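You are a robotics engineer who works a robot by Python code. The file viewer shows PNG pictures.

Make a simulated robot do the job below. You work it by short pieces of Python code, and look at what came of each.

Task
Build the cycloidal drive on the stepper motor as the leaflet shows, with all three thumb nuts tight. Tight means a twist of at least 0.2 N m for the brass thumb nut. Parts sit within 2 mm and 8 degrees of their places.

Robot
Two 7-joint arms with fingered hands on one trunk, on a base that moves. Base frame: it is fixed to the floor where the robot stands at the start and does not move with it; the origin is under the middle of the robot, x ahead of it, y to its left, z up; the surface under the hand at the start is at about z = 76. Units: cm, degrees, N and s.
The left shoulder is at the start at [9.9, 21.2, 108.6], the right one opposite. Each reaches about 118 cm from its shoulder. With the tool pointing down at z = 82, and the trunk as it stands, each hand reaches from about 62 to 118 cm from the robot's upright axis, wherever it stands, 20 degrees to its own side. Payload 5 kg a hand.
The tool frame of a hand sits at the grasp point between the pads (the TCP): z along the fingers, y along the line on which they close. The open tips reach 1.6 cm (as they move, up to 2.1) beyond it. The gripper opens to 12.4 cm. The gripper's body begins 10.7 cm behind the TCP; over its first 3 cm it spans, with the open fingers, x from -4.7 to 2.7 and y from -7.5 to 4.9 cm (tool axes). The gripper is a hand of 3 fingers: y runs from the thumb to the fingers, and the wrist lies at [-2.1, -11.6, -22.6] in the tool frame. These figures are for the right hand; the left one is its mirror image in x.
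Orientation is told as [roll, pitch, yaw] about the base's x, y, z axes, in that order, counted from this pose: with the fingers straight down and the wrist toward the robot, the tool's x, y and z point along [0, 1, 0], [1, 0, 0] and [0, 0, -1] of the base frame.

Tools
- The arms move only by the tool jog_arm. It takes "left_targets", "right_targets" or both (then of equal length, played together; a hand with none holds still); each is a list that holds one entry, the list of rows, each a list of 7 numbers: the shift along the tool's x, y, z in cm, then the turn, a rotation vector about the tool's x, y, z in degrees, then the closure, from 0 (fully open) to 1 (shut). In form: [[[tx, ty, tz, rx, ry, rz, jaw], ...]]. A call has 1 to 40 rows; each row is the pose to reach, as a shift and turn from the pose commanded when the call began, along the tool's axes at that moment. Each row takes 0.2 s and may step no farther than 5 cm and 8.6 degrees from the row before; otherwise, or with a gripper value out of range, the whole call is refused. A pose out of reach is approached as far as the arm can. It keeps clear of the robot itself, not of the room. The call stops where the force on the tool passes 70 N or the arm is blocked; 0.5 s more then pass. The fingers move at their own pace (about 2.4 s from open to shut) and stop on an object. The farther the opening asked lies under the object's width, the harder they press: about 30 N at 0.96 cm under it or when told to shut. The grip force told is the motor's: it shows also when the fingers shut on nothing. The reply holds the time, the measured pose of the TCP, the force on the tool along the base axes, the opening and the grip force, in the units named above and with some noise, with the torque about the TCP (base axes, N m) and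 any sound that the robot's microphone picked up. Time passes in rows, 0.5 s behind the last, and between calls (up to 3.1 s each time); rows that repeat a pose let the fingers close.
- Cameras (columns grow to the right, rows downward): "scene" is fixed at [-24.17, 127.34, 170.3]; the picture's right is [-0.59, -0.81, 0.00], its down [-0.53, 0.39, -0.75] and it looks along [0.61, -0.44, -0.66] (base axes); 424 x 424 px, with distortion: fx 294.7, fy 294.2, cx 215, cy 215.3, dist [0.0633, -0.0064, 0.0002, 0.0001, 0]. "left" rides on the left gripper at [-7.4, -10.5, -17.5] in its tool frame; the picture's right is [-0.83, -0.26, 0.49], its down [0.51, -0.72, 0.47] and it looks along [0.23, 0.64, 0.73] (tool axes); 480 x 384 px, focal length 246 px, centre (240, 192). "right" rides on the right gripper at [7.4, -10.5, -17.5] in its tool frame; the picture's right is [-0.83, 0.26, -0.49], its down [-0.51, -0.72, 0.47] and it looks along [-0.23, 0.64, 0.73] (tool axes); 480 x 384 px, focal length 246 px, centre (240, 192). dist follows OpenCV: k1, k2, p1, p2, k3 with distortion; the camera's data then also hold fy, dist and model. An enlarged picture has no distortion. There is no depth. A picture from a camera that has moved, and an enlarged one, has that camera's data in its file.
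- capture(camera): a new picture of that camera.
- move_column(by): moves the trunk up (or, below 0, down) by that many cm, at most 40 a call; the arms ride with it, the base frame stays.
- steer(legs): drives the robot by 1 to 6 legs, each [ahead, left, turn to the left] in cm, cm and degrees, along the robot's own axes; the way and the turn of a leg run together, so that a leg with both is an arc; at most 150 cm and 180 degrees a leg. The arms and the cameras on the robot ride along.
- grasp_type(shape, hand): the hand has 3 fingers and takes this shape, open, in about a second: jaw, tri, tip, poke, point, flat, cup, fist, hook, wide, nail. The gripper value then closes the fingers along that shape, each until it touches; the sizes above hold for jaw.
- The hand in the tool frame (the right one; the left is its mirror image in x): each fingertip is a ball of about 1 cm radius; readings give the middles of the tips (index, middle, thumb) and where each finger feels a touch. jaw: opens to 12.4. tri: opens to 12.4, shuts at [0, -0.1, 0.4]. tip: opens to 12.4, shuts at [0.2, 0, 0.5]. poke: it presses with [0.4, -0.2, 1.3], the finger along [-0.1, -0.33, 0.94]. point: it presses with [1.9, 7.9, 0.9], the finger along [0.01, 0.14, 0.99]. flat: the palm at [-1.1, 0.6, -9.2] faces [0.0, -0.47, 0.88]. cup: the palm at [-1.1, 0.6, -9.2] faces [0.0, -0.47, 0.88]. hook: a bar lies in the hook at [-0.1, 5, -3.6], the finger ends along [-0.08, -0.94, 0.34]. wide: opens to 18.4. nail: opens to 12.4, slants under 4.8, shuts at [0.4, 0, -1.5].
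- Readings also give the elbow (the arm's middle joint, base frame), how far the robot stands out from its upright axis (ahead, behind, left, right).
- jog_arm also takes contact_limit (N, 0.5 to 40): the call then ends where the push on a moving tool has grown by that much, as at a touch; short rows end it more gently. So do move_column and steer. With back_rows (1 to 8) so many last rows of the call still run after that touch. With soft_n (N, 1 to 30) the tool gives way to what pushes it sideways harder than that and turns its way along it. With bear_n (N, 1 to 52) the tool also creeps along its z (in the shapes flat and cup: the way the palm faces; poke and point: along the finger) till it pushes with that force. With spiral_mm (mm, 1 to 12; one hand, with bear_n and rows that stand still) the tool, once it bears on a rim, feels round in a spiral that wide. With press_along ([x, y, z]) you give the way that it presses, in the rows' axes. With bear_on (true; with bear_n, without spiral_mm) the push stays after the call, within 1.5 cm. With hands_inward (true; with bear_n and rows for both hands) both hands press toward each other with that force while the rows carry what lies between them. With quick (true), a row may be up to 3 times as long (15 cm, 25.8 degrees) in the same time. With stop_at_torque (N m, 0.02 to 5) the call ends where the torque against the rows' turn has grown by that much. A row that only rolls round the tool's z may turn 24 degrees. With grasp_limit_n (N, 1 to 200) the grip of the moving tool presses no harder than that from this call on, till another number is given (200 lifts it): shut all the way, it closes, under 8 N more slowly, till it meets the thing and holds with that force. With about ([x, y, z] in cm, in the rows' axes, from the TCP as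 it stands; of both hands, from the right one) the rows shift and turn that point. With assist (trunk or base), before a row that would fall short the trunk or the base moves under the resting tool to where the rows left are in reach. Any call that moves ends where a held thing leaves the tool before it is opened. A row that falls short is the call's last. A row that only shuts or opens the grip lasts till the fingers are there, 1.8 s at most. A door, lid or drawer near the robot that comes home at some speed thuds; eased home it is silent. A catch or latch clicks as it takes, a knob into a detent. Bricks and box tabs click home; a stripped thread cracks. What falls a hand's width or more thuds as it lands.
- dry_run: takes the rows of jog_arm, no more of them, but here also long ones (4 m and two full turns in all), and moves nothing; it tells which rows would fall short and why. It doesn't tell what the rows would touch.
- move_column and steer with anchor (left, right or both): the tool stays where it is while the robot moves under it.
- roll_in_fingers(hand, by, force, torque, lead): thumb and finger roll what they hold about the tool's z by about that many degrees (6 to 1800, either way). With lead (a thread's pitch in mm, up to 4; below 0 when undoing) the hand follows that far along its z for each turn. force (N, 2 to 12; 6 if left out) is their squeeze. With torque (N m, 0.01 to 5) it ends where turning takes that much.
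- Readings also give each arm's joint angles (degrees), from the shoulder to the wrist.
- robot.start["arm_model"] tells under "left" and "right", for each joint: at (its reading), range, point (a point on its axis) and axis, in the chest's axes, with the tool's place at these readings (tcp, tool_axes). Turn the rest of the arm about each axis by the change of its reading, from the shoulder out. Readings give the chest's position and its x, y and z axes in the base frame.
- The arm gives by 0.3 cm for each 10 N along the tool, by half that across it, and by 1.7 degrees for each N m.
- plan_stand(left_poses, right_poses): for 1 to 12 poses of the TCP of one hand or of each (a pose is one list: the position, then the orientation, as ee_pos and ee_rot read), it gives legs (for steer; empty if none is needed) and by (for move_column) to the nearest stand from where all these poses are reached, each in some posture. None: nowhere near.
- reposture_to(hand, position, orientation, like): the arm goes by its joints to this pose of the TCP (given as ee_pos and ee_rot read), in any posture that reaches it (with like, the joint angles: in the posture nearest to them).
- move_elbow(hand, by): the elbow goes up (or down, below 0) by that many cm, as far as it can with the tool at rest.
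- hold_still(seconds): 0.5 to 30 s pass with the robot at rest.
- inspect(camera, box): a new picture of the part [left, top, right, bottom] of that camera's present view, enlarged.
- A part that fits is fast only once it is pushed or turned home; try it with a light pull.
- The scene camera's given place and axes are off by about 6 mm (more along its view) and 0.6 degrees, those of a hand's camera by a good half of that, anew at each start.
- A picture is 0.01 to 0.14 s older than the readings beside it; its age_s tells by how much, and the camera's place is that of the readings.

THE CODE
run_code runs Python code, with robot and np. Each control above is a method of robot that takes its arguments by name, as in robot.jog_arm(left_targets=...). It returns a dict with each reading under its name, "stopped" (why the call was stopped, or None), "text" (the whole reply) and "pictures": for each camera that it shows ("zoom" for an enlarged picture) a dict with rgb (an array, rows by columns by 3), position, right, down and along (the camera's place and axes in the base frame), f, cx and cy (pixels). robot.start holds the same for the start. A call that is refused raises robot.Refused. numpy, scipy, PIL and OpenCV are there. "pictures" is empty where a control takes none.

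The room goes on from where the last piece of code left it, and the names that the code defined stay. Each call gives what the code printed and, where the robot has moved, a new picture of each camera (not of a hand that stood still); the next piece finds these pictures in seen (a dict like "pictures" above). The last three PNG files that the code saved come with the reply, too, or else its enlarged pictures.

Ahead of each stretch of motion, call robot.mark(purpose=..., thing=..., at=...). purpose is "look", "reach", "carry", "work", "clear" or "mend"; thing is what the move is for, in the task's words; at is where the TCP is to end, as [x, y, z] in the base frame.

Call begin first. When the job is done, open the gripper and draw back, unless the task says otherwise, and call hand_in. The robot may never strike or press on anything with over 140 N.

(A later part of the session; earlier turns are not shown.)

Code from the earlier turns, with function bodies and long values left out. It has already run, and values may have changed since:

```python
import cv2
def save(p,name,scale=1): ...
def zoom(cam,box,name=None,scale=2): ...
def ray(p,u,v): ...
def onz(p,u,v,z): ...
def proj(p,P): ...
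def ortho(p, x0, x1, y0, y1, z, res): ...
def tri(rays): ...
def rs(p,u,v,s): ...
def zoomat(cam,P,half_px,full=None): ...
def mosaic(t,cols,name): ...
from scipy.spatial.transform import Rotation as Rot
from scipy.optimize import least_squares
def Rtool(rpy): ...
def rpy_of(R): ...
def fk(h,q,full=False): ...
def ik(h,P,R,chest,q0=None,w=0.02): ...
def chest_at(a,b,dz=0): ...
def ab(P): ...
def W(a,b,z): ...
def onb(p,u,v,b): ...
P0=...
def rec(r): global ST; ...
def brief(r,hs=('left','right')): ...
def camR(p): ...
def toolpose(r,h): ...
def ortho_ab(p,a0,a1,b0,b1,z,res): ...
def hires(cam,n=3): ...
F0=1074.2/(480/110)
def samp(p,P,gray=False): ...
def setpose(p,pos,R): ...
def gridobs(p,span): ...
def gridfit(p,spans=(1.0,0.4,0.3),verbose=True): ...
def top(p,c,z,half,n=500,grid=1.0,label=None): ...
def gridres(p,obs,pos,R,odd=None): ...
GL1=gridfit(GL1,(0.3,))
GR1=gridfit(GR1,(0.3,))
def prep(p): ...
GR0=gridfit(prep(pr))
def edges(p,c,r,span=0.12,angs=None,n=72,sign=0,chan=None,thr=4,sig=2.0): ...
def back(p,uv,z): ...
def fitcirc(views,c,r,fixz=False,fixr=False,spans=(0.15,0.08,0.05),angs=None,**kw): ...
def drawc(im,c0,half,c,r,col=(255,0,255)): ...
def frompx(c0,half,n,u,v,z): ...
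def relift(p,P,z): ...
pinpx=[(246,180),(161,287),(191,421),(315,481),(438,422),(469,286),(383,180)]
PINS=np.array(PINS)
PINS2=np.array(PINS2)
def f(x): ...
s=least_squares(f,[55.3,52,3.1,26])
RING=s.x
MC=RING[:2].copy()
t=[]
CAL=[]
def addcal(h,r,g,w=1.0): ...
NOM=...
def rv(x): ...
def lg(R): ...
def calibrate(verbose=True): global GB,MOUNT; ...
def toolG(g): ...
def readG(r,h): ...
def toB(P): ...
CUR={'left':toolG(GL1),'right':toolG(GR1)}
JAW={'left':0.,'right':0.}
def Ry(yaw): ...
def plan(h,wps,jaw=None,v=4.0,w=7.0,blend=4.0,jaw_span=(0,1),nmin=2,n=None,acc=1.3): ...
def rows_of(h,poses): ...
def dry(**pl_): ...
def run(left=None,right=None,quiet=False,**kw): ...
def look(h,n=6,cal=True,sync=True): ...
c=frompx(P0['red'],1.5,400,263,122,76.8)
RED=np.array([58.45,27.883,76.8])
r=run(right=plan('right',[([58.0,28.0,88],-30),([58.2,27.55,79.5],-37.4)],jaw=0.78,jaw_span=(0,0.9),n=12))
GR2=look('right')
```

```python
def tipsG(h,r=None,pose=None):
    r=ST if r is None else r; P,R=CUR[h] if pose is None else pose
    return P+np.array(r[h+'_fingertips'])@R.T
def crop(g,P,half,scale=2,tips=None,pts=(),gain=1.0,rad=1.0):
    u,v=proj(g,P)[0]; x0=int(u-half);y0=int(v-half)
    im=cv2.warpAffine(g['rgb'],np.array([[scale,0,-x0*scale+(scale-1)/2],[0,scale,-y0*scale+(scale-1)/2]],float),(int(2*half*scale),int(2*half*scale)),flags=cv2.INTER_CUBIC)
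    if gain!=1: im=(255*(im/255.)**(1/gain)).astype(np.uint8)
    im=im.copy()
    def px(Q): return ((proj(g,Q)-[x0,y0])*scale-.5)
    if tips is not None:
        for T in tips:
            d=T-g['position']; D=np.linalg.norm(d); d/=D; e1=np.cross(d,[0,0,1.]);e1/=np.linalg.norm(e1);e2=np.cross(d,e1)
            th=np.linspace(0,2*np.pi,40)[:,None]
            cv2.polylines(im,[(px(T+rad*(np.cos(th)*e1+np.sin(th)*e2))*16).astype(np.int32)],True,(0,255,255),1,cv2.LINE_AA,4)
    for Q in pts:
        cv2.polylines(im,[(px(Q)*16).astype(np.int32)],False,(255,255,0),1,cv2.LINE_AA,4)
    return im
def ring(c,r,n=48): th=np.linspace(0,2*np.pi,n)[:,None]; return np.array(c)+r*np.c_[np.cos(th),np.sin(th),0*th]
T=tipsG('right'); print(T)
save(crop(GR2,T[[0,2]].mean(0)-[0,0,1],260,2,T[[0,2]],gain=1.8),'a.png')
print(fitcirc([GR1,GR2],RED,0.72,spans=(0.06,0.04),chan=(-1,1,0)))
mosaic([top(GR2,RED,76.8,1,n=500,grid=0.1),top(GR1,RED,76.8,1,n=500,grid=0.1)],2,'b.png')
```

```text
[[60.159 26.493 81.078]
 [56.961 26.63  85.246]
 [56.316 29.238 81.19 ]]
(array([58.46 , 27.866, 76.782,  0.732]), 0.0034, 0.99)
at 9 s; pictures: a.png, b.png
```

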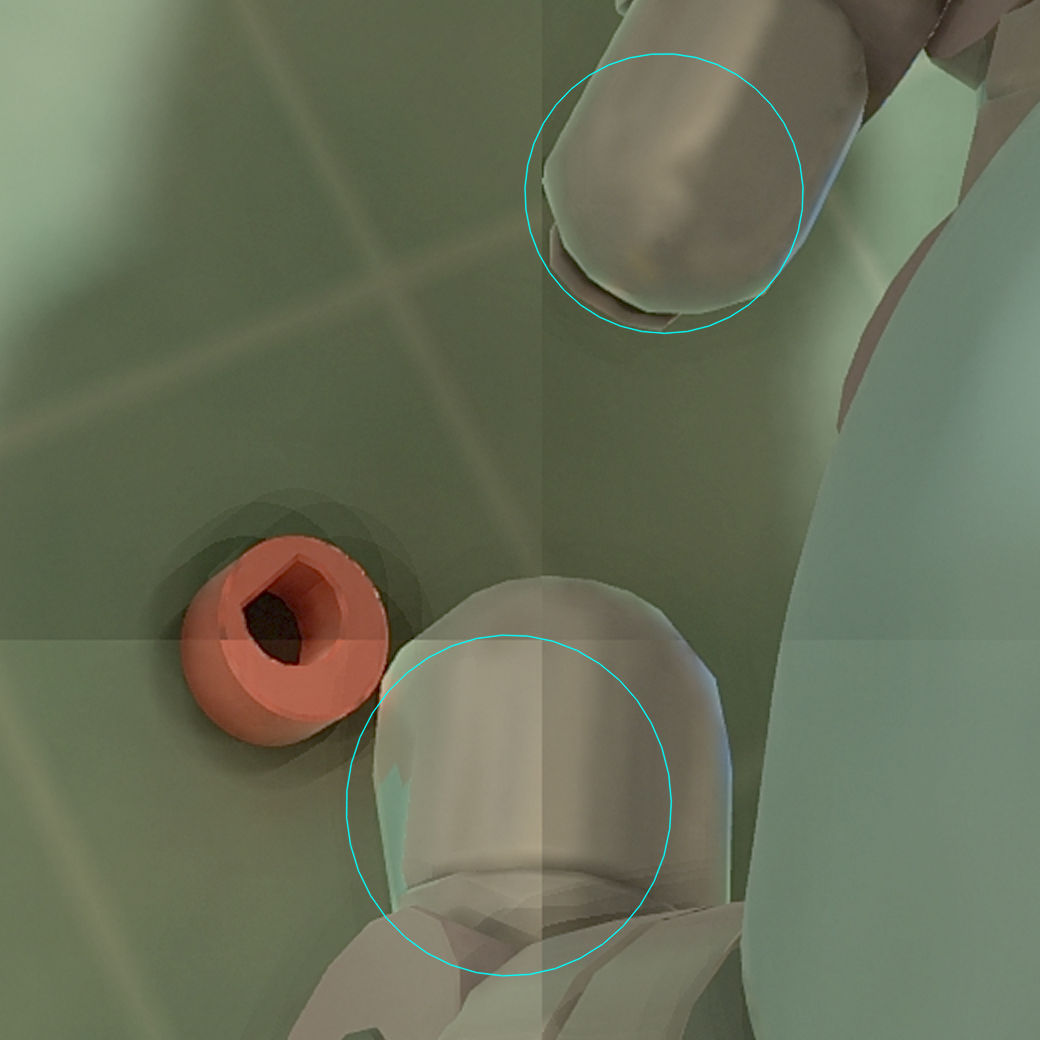

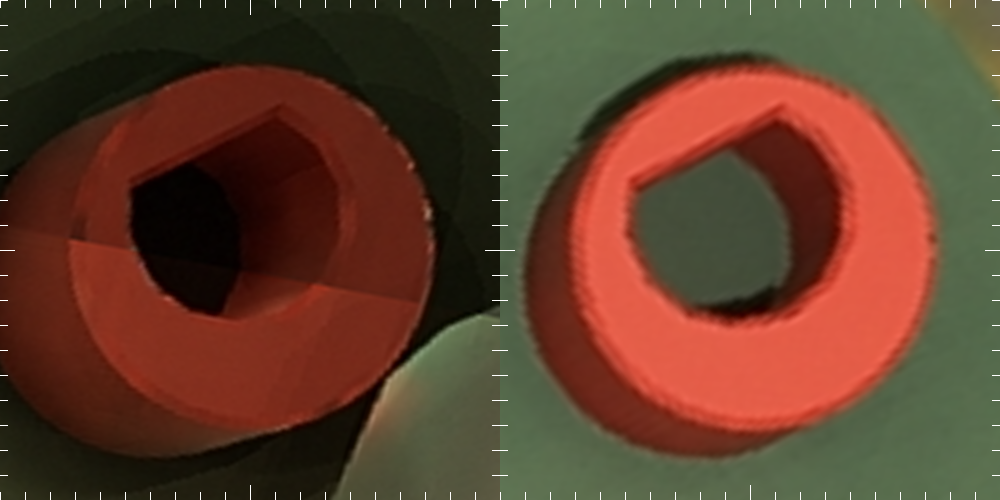

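```python
RED=np.array([58.46,27.866,76.8])
def over(c,yaw,off,z):
    R=Ry(yaw); P=np.array([c[0],c[1],0])-R@np.array([off[0],off[1],0]); P[2]=z; return P
def down(h,P,R,zs,jaw=None):
    j=JAW[h] if jaw is None else jaw
    return [(np.array([P[0],P[1],z]),R,j) for z in zs]
P=over(RED,-37.4,(0.37,-0.15),77.5)
ps=plan('right',[(P,-37.4)],v=1.0)+down('right',P,Ry(-37.4),[76.9,76.4,76.1,75.9,75.75,75.6,75.48,75.36,75.24,75.12,75.0,74.88])
r=run(right=ps,contact_limit=2.5); print(r['text'])
GR3=look('right')
T=tipsG('right'); print(T)
save(crop(GR3,T[[0,2]].mean(0)-[0,0,0.5],260,2,T[[0,2]],gain=1.8),'a.png')
```

```text
t 12.4 stopped: stopped in row 15 (right hand): the force on the tool changed by as much as was asked; the commanded pose now lies on the row's line, as far along as the tool got
right [58.45, 27.88, 75.69] [-0.2, -0.1, -37.6] F [-0.2, 1.1, 1.3] T [0.0, 0.01, 0.01] w 2.76 g 0.0 [[0.44, 2.41, -1.56], [-1.33, -0.41, -5.63], [0.32, -2.55, -1.63]]
{"right joints allow a turn about the tool's z of": [50.0, -280.0], 'stopped in row 15 (right hand)': "the force on the tool changed by as much as was asked; the commanded pose now lies on the row's line, as far along as the tool got"}
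time: 12.4
left_ee_pos: [36.73, 85.18, 106.81]
left_ee_rot: [0.0, 0.0, 12.3]
left_contact_force: [0.4, -0.2, -0.3]
left_ft_torque: [-0.03, 0.0, -0.02]
left_width: 12.36
left_gripper_force: 0.0
left_shape: jaw
left_fingertips: [[-0.9, 7.07, 0.46], [1.62, 7.14, 0.52], [-0.04, -7.18, 0.19]]
left_joint angles: [79.7, 63.2, 1.5, 108.0, 66.6, -105.6, 16.0]
left_elbow: [-3.7, 87.83, 95.22]
right_ee_pos: [58.45, 27.88, 75.69]
right_ee_rot: [-0.2, -0.1, -37.6]
right_contact_force: [-0.2, 1.1, 1.3]
right_ft_torque: [0.0, 0.01, 0.01]
right_width: 2.76
right_gripper_force: 0.0
right_shape: nail
right_fingertips: [[0.44, 2.41, -1.56], [-1.33, -0.41, -5.63], [0.32, -2.55, -1.63]]
right_joint angles: [124.8, 29.2, -101.2, 106.0, 56.1, -101.7, 126.8]
right_elbow: [43.99, -10.25, 106.75]
right joints allow a turn about the tool's z of: [50.0, -280.0]
trunk travel left (down, up): [-27.5, 28.9]
robot x, y, heading: [-16.66, 19.27, 12.0]
stands out: [81.4, 29.7, 72.8, 49.3]
chest position: [-8.7, 20.99, 109.68]
chest axes: [[0.7891, 0.1706, -0.5902], [-0.2113, 0.9774, 0.0], [0.5768, 0.1248, 0.8073]]
stopped in row 15 (right hand): the force on the tool changed by as much as was asked; the commanded pose now lies on the row's line, as far along as the tool got
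grid n 212 sd 0.0029 inl 0.99 pos [54.857 39.438 93.107] +- [0.001 0.001 0.001] dpos [ 0.267 -0.782  0.047] drot [ 0.239 -0.198 -0.037]
G-base [ 0.004 -0.306 -0.315] -0.195 | L [0.375 0.121 0.346] +- [0.092 0.099 0.239] [ 0.44  -0.202  0.206] | R [-0.162  0.461 -0.344] +- [0.066 0.064 0.239] [ 0.083  0.346 -0.179] rms 0.85
right tool in G [58.378 27.566 75.269] [ -0.005  -0.027 -37.704] | expected [58.408 27.599 75.381] [ -0.2    -0.1   -37.788]
[[60.554 26.44  76.83 ]
 [57.239 26.766 80.899]
 [56.556 29.379 76.897]]
at 12 s; pictures: scene, right, a.png
```

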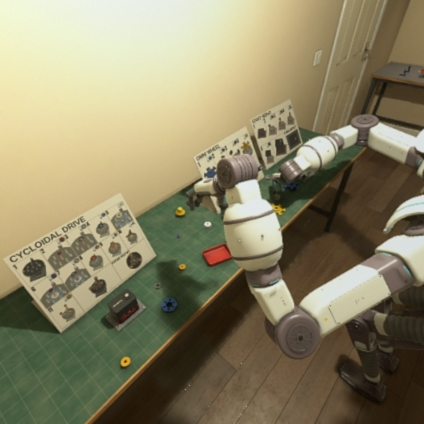

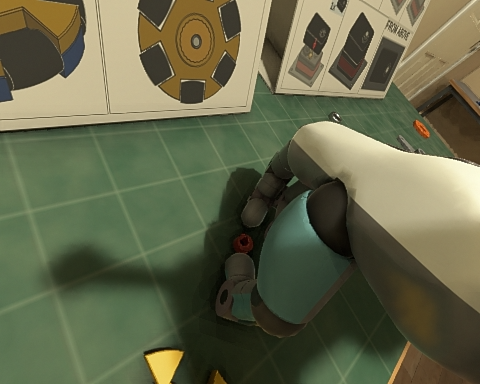

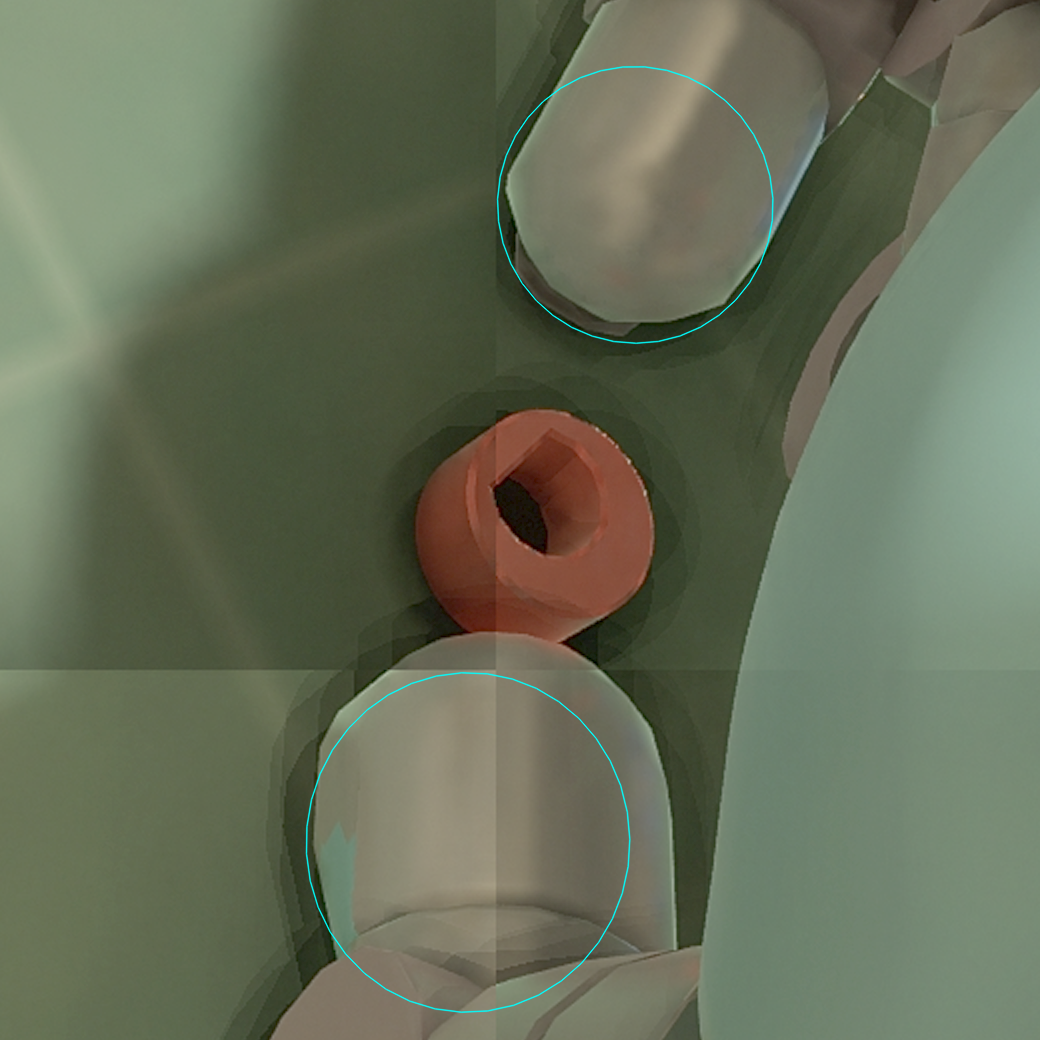

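```python
P,R=CUR['right']; print('cam in tool',R.T@(RED-P))
r=run(right=[(P,R,1.0)],bear_n=3,grasp_limit_n=6); print([l for l in r['text'].split('\n') if 'touch' in l or 'right' in l and 'joint' not in l])
GR4=look('right',cal=True)
T=tipsG('right'); print(T)
save(crop(GR4,T[[0,2]].mean(0)-[0,0,0.3],220,2.4,T[[0,2]],gain=1.8),'a.png')
print(fitcirc([GR4],RED,0.73,fixz=True,spans=(0.15,0.08,0.04),chan=(-1,1,0)))
```

```text
cam in tool [ 0.287 -0.118 -1.531]
t 14.5 stopped: None
right [58.47, 27.86, 75.7] [-0.1, -0.1, -37.6] F [0.2, 0.0, 2.3] T [-0.02, 0.0, 0.03] w 0.75 g 6.2 [[0.63, 1.26, -1.4], [-1.29, -0.4, -6.78], [0.24, -1.69, -1.7]]
{'right_touch': [[0.17, 0.47, -0.85], None, [0.25, -0.91, -1.2]], "right joints allow a turn about the tool's z of": [50.0, -280.0]}
['right_ee_pos: [58.47, 27.86, 75.7]', 'right_ee_rot: [-0.1, -0.1, -37.6]', 'right_contact_force: [0.2, 0.0, 2.3]', 'right_ft_torque: [-0.02, 0.0, 0.03]', 'right_width: 0.75', 'right_gripper_force: 6.2', 'right_shape: nail', 'right_fingertips: [[0.63, 1.26, -1.4], [-1.29, -0.4, -6.78], [0.24, -1.69, -1.7]]', 'right_touch: [[0.17, 0.47, -0.85], -, [0.25, -0.91, -1.2]]', 'right_elbow: [44.02, -9.98, 106.81]']
grid n 213 sd 0.0027 inl 0.97 pos [54.875 39.412 93.116] +- [0.001 0.001 0.001] dpos [ 0.265 -0.788  0.046] drot [ 0.241 -0.198 -0.034]
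G-base [-0.009 -0.319 -0.32 ] -0.198 | L [0.383 0.134 0.34 ] +- [0.091 0.098 0.237] [ 0.44  -0.202  0.203] | R [-0.156  0.477 -0.338] +- [0.064 0.06  0.237] [ 0.099  0.371 -0.196] rms 0.85
right tool in G [58.379 27.54  75.285] [ -0.     -0.041 -37.734] | expected [58.399 27.542 75.385] [ -0.1    -0.1   -37.795]
[[59.76  27.268 76.686]
 [57.269 26.768 82.065]
 [57.188 28.765 76.984]]
(array([58.443, 27.872, 76.8  ,  0.731]), 0.0056, 0.83)
at 15 s; pictures: scene, right, a.png
```

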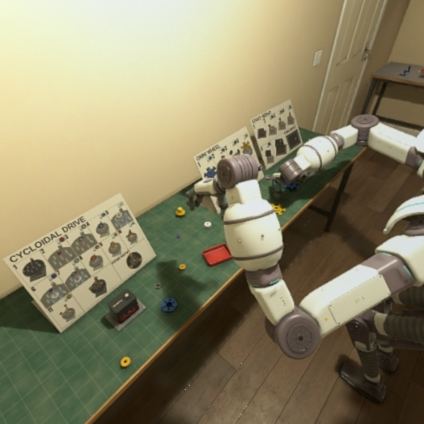

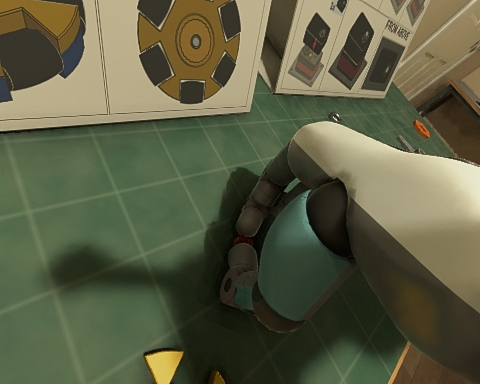

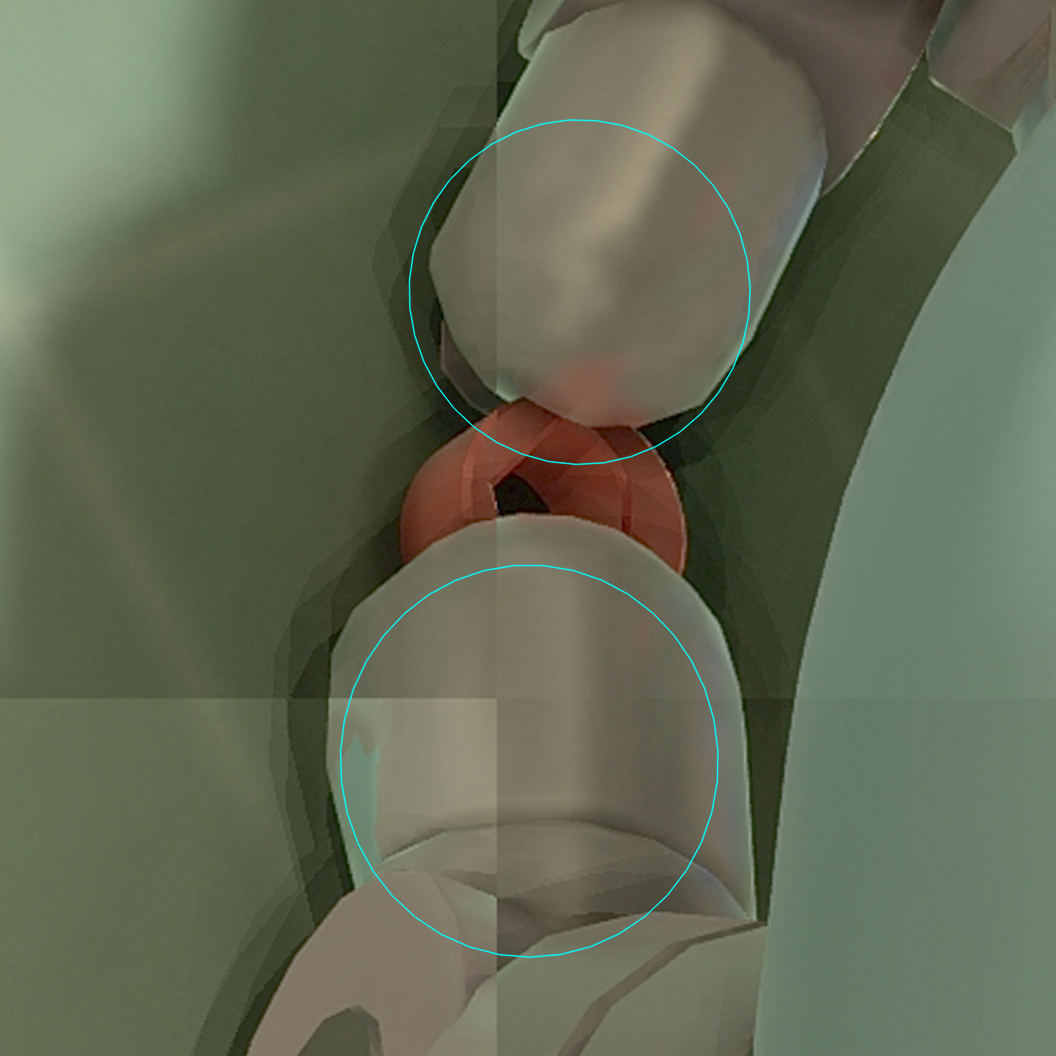

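```python
def fitline(p,c,nang,d,half,span=0.08,**kw):
    th=np.linspace(-1,1,15)*np.degrees(np.arctan(half/d))
    for sp in (span,0.04):
        e=edges(p,c,d/np.cos(np.radians(th)),sp,angs=nang+th,**kw); X=back(p,e,c[2])[:,:2]-np.array(c[:2])
        s=least_squares(lambda y:X@np.array([np.cos(y[0]),np.sin(y[0])])-y[1],[np.radians(nang),d],loss='cauchy',f_scale=0.01); nang,d=np.degrees(s.x[0]),s.x[1]
    return nang,d,np.median(abs(s.fun))
def u2(a): return np.array([np.cos(np.radians(a)),np.sin(np.radians(a)),0])
hc=RED+0.13*u2(27.5)
for g in (GR1,GR2,GR3):
    print(fitcirc([g],hc,0.45,fixz=True,spans=(0.06,0.04),angs=[np.linspace(90,325,40)],chan=(1,0,0)),fitline(g,hc,27.5,0.29,0.25,chan=(1,0,0)))
print('shaft',fitcirc([GR1],[*MC,84.14],0.4,fixz=True,spans=(0.05,0.04),angs=[np.linspace(165,400,40)],chan=(-1,0,0)),fitline(GR1,[*MC,84.14],103,0.25,0.24,chan=(-1,0,0)))
P,R=CUR['right']
HOLE_T=R.T@(np.array([58.443,27.872,76.8])+0.13*u2(27.5)-P); print(HOLE_T)
yaw=-37.73+102.9-27.5
Pt=over(MC,yaw,HOLE_T,84.6)
lift=down('right',P,R,P[2]+np.array([0.5,1.3,2.3]))
keep=CUR['right']; CUR['right']=(lift[-1][0],R)
ps=lift+plan('right',[([P[0],P[1]+1,89],-25),([Pt[0],Pt[1],89],yaw),(Pt,yaw)],blend=[6,2.5],v=3.6)
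CUR['right']=keep
print(np.array([np.r_[p,rpy_of(r_)[2]] for p,r_,j in ps]))
dry(right=ps)
```

```text
(array([58.595, 27.947, 76.8  ,  0.429]), 0.0074, 0.97) (np.float64(24.966544627420603), np.float64(0.2962122951959215), np.float64(0.0031345628387133284))
(array([58.594, 27.944, 76.8  ,  0.419]), 0.0061, 0.95) (np.float64(26.70941736525792), np.float64(0.2989240940657822), np.float64(0.0009910081835566853))
(array([58.595, 27.95 , 76.8  ,  0.419]), 0.0048, 1.0) (np.float64(26.46667772935001), np.float64(0.30157819490876075), np.float64(0.0013263504040395002))
shaft (array([55.337, 52.007, 84.14 ,  0.395]), 0.0046, 1.0) (np.float64(102.94945099511557), np.float64(0.2087600807946648), np.float64(0.0013178720681154))
[ 0.42  -0.097 -1.515]
[[ 58.379  27.54   75.785 -37.734]
 [ 58.379  27.54   76.585 -37.734]
 [ 58.379  27.54   77.585 -37.734]
 [ 58.379  27.615  78.439 -36.782]
 [ 58.379  27.797  80.513 -34.468]
 [ 58.379  28.085  83.807 -30.793]
 [ 58.316  28.908  87.061 -25.709]
 [ 58.115  30.785  88.795 -19.115]
 [ 57.84   33.159  89.    -12.521]
 [ 57.555  35.6    89.     -5.926]
 [ 57.27   38.041  89.      0.668]
 [ 56.986  40.482  89.      7.262]
 [ 56.701  42.923  89.     13.857]
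 [ 56.416  45.364  89.     20.451]
 [ 56.132  47.805  89.     27.045]
 [ 55.847  50.245  89.     33.639]
 [ 55.674  51.73   87.049  37.649]
 [ 55.673  51.737  85.212  37.67 ]
 [ 55.673  51.737  84.6    37.67 ]]
dry {'right': 19} ['every row is in reach', 'right fingertips at the last pose, as now bent (base frame): [[56.1, 53.3, 86.1], [56.0, 50.8, 91.5], [54.0, 51.3, 86.4]]']
at 15 s; pictures: scene
```

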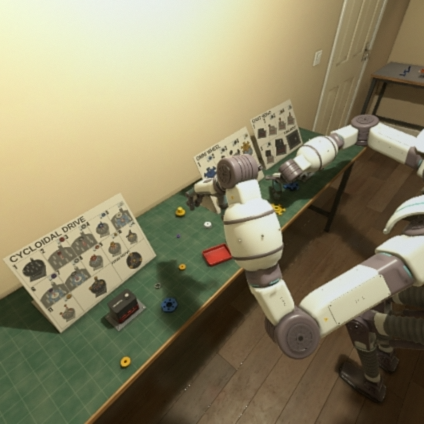

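```python
P,R=CUR['right']
HOLE_T=R.T@(np.array([58.443,27.872,76.8])+0.15*u2(26.5)-P)
yaw=-37.73+102.9-26.5
Pt=over(MC,yaw,HOLE_T,84.6)
def carry(h,lifts,wps,**kw):
    P,R=CUR[h]; lift=down(h,P,R,P[2]+np.array(lifts)); keep=CUR[h]; CUR[h]=(lift[-1][0],R)
    ps=lift+plan(h,wps,**kw); CUR[h]=keep; return ps
ps=carry('right',[0.5,1.3,2.2],[([P[0],P[1]+1,89],-25),([Pt[0],Pt[1],89],yaw),(Pt,yaw)],blend=[6,2.5],v=3.6)
robot.mark(purpose='carry',thing='red cam',at=toB(Pt-[0,0,1.7]))
r=run(right=ps)
GR5=look('right')
T=tipsG('right'); print(T)
save(cv2.resize(GR5['rgb'],(1440,1152),interpolation=cv2.INTER_AREA),'a.png')
def samecrop(gs,h,Pt_,half,scale,gain=1.8):
    out=[]
    for g in gs:
        P,R=toolG(g); out.append(crop(g,P+R@np.array(Pt_),half,scale,gain=gain))
    return out
mosaic(samecrop([GR4,GR5],'right',[0.3,-0.2,-1.2],120,3),2,'b.png')
```

```text
t 18.8 stopped: None
right [55.82, 52.22, 84.74] [0.0, 0.1, 39.2] F [-0.3, 0.1, -1.2] T [0.01, 0.01, 0.0] w 0.67 g 2.7 [[0.63, 1.26, -1.4], [-1.23, -0.41, -6.69], [0.29, -1.64, -1.64]]
{'right_touch': [[0.27, 0.46, -0.68], None, [0.16, -0.98, -0.73]], "right joints allow a turn about the tool's z of": [140.0, -190.0]}
grid n 648 sd 0.0012 inl 0.99 pos [ 43.411  51.146 102.311] +- [0. 0. 0.] dpos [ 0.301 -0.204  0.021] drot [ 0.184  0.299 -0.057]
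G-base [-0.03  -0.39  -0.317] -0.128 | L [0.473 0.206 0.344] +- [0.064 0.079 0.238] [ 0.439 -0.201  0.27 ] | R [-0.095  0.443 -0.341] +- [0.041 0.04  0.238] [ 0.081  0.39  -0.122] rms 0.86
right tool in G [55.802 51.845 84.457] [ 0.139 -0.024 39.041] | expected [55.68  51.723 84.6  ] [-0.    0.   38.67]
[[56.385 53.125 85.859]
 [56.266 50.617 91.144]
 [54.347 51.034 86.097]]
at 19 s; pictures: scene, right, a.png, b.png
```

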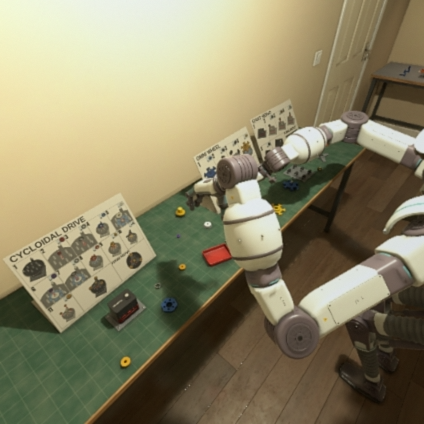

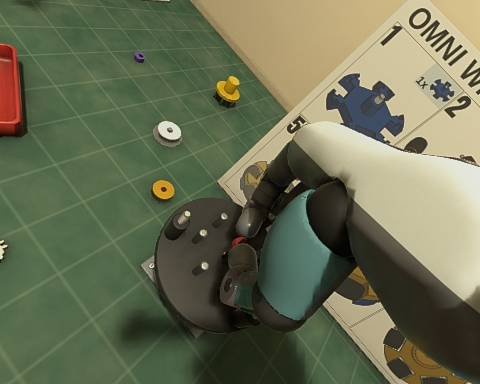

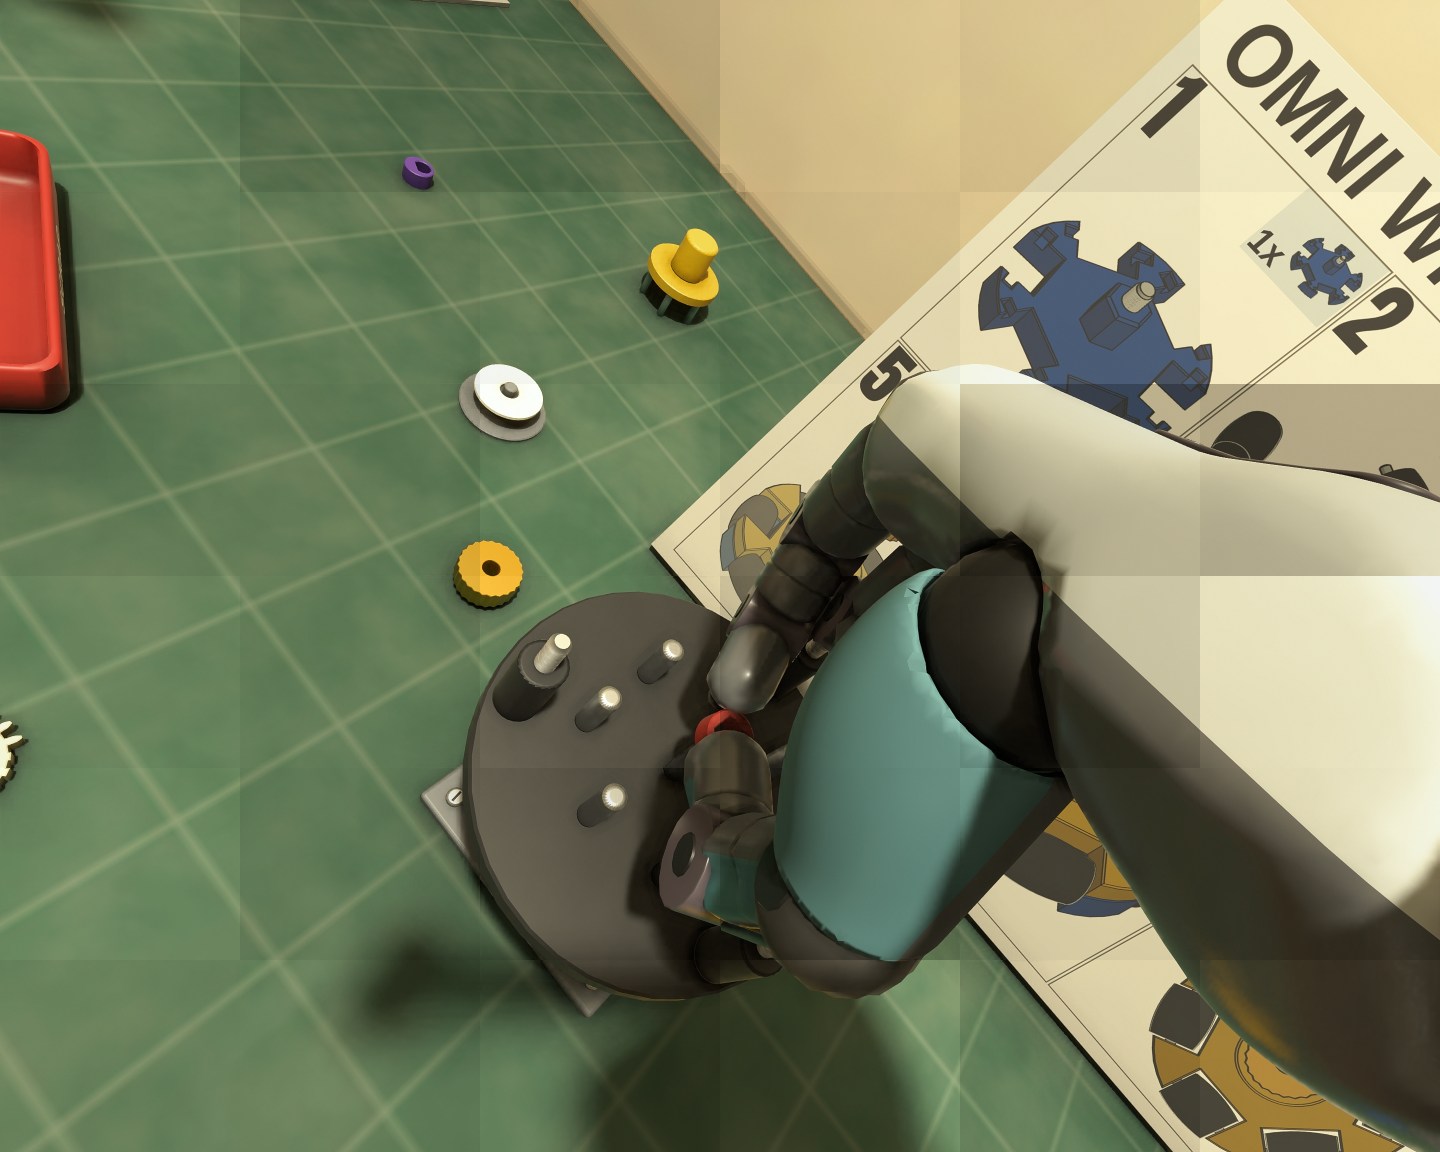

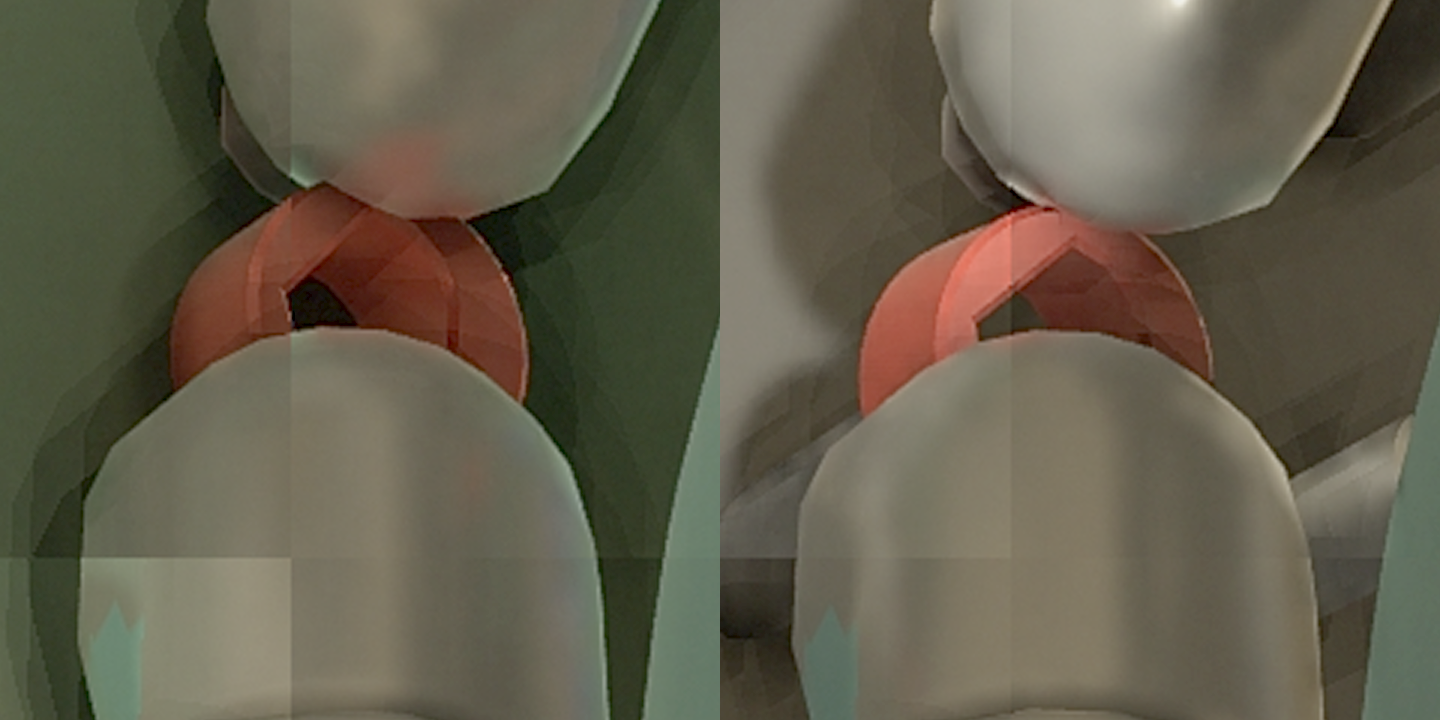

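```python
def zoomP(g,P,half=40):
    # one seamless 6x zoom around a world point, with the fitted pose of g
    n=g['f']/F0; u,v=proj(g,P)[0]/n
    x0=int(round(np.clip(u-half,0,480-2*half))); y0=int(round(np.clip(v-half*0.8,0,384-1.6*half)))
    z=robot.inspect(camera=g['cam'],box=[x0,y0,x0+2*half,y0+1.6*half])['pictures']['zoom']
    k=480/(2*half); q=dict(g); q['rgb']=z['rgb']; q['f']=F0*k; q['cx']=(240-x0)*k; q['cy']=(192-y0)*k
    assert abs(q['cx']-z['cx'])<0.2 and abs(q['cy']-z['cy'])<0.2
    return q
def arc(c,r,a0=0,a1=360,n=40): th=np.radians(np.linspace(a0,a1,n))[:,None]; return np.array(c,float)+r*np.c_[np.cos(th),np.sin(th),0*th]
def seg(a,b,n=10): return np.linspace(np.array(a,float),np.array(b,float),n)
def Dshape(c,r,d,n=30):
    a=np.degrees(np.arccos(d/r)); A=arc(c,r,a,360-a,n); return [A,seg(A[-1],A[0])]
def Rz(a): return rv([0,0,np.radians(a)])
def xf(pose,C): return pose[0]+C@pose[1].T
def cam_model(sign=1):
    return [arc([0,0,-0.04],0.73),arc([0,0,0],0.69),arc([0,0,-0.76],0.73)]+Dshape([0.15*sign,0,-0.04],0.425,0.28)+Dshape([0.15*sign,0,0],0.465,0.32)+Dshape([0.15*sign,0,-0.76],0.425,0.28)
P4,R4=toolG(GR4); P5,R5=toolG(GR5)
pose4=(np.array([58.443,27.872,76.8]),Rz(26.5))
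inh=(R4.T@(pose4[0]-P4),R4.T@pose4[1]); print(inh[0])
z5=zoomP(GR5,P5+R5@inh[0])
pose5=(P5+R5@(inh[0]+[0,0,0.3]),R5@inh[1])
a=crop(GR4,pose4[0]-[0,0,0.3],85,5,pts=[xf(pose4,c) for c in cam_model()],gain=1.8)
b=crop(z5,pose5[0]-[0,0,0.3],85,5,pts=[xf(pose5,c) for c in cam_model()],gain=1.8)
mosaic([a,b],2,'a.png')
save(crop(z5,pose5[0]-[0,0,0.3],85,6,gain=1.8),'b.png'); print(proj(z5,pose5[0]-[0,0,0.3]))
```

```text
[ 0.355 -0.188 -1.518]
[[220.691 208.003]]
at 19 s; pictures: a.png, b.png
```

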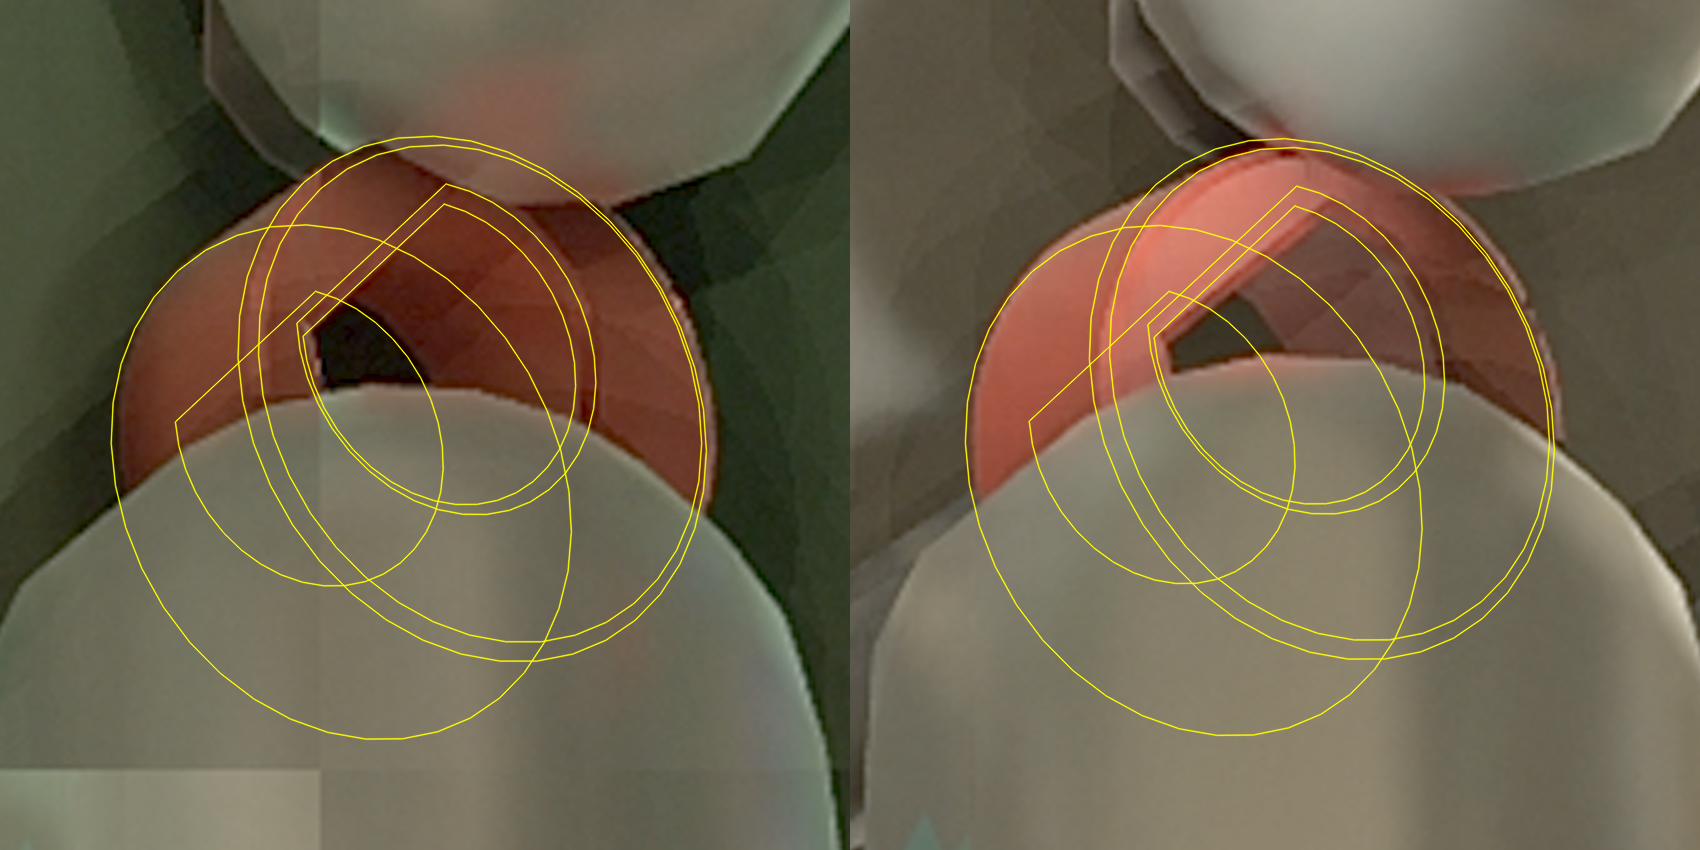

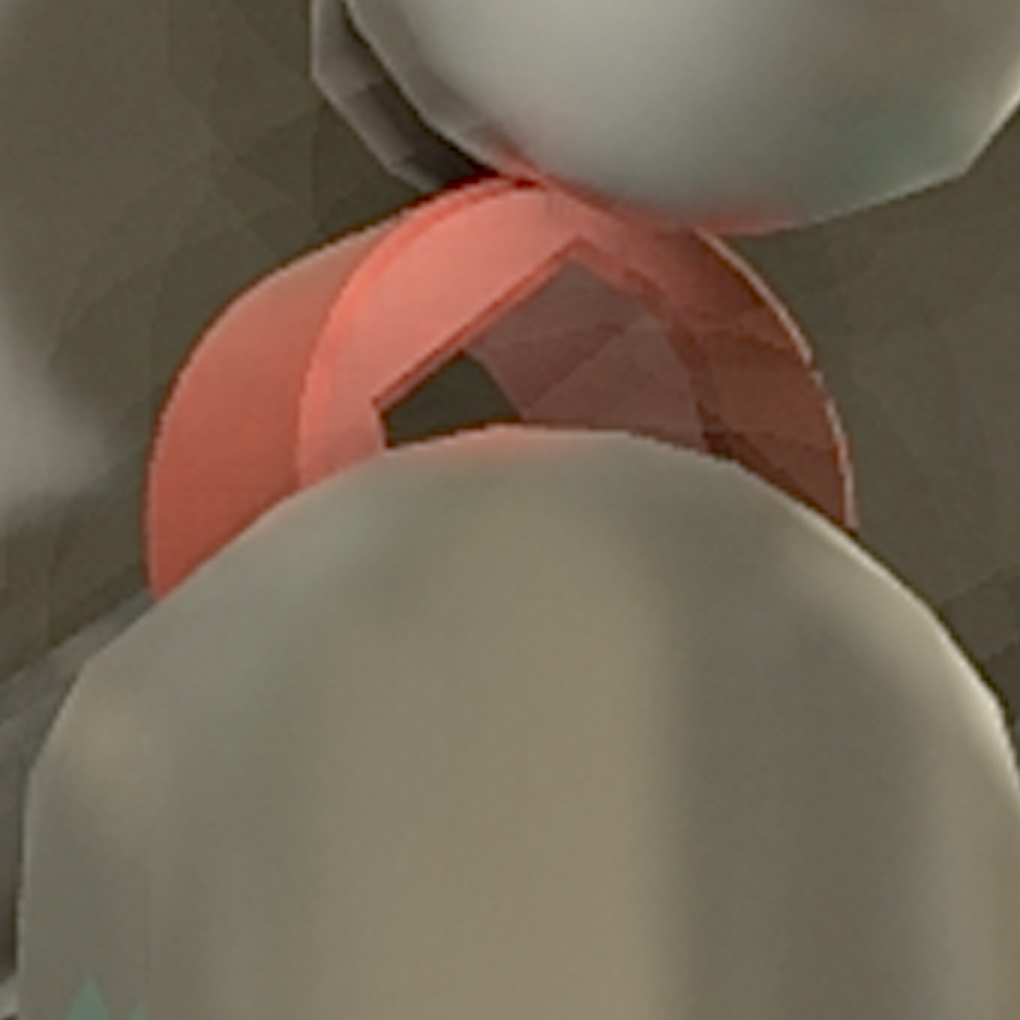

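```python
def ptdist(uv,C):
    A=C[:-1];B=C[1:];D=B-A
    t=np.clip(((uv[:,None]-A)*D).sum(2)/(D*D).sum(1),0,1); Q=A+t[...,None]*D; E=uv[:,None]-Q
    d=np.linalg.norm(E,axis=2); k=d.argmin(1); i=np.arange(len(uv))
    return d[i,k]*np.sign(D[k,0]*E[i,k,1]-D[k,1]*E[i,k,0])
def fitpose(obs,pose,prior=None,fs=0.6):
    # obs: list of (picture, model curve, pixel points)
    def un(x): return pose[0]+x[:3],rv(x[3:])@pose[1]
    def f(x):
        q=un(x); e=[ptdist(uv,proj(g,xf(q,C))) for g,C,uv in obs]
        if prior: e.append(prior(q))
        return np.concatenate(e)
    s=least_squares(f,np.zeros(6),loss='soft_l1',f_scale=fs,x_scale=[.1,.1,.1,.05,.05,.05]); q=un(s.x)
    sd=max(1.48*np.median(abs(s.fun)),0.25); C=np.sqrt(np.diag(np.linalg.pinv(s.jac.T@s.jac)))*sd
    print('pose',q[0],'rpy',Rot.from_matrix(q[1]).as_euler('xyz',degrees=True).round(1),'axis',q[1][:,2],'sd px %.2f'%(1.48*np.median(abs(s.fun))),'+-',C[:3],np.degrees(C[3:]).round(1))
    return q
pose3=(np.array([58.46,27.866,76.8]),Rz(26.5))
a=crop(GR3,pose3[0]-[0,0,0.3],85,5,pts=[xf(pose3,c) for c in cam_model()],gain=1.8)
M=cam_model()
def PX(l,o=(135,123),s=6): return (np.array(l,float)+.5)/s+o
obs=[(z5,M[1],PX([(700,230),(760,285),(810,358),(842,435),(857,520)])),(z5,M[0],PX([(300,480),(300,420),(312,360),(345,285),(400,222),(480,178)])),
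 (z5,M[2],PX([(152,595),(145,530),(152,450),(185,370),(230,305)])),(z5,M[6],PX([(373,403),(477,320),(581,238)])),(z5,M[4],PX([(384,414),(480,335),(575,258)])),
 (z5,M[7],PX([(475,356),(500,382),(525,420)])),(z5,M[5],PX([(700,335),(718,420),(385,445)])),(z5,M[3],PX([(680,345),(700,430)]))]
for wy in (0.01,30):
    q=fitpose(obs,pose5,prior=lambda q:np.array([wy*((R5.T@(q[0]-q[1][:,2]*0.25-P5))[1]+0.22)])); print('in tool',R5.T@(q[0]-P5))
b=crop(z5,pose5[0]-[0,0,0.3],85,5,pts=[xf(q,c) for c in cam_model()],gain=1.8)
mosaic([a,b],2,'a.png')
```

```text
pose [55.245 51.921 85.938] rpy [ -4.7  -6.3 100.7] axis [-0.06  -0.122  0.991] sd px 0.37 +- [0.032 0.005 0.043] [0.3 0.3 0.5]
in tool [ 0.413 -0.384 -1.48 ]
pose [55.36  51.935 85.779] rpy [ -4.7  -6.4 100.7] axis [-0.06  -0.125  0.99 ] sd px 0.69 +- [0.053 0.008 0.073] [0.7 0.5 1.1]
in tool [ 0.352 -0.286 -1.321]
at 19 s; pictures: a.png
```

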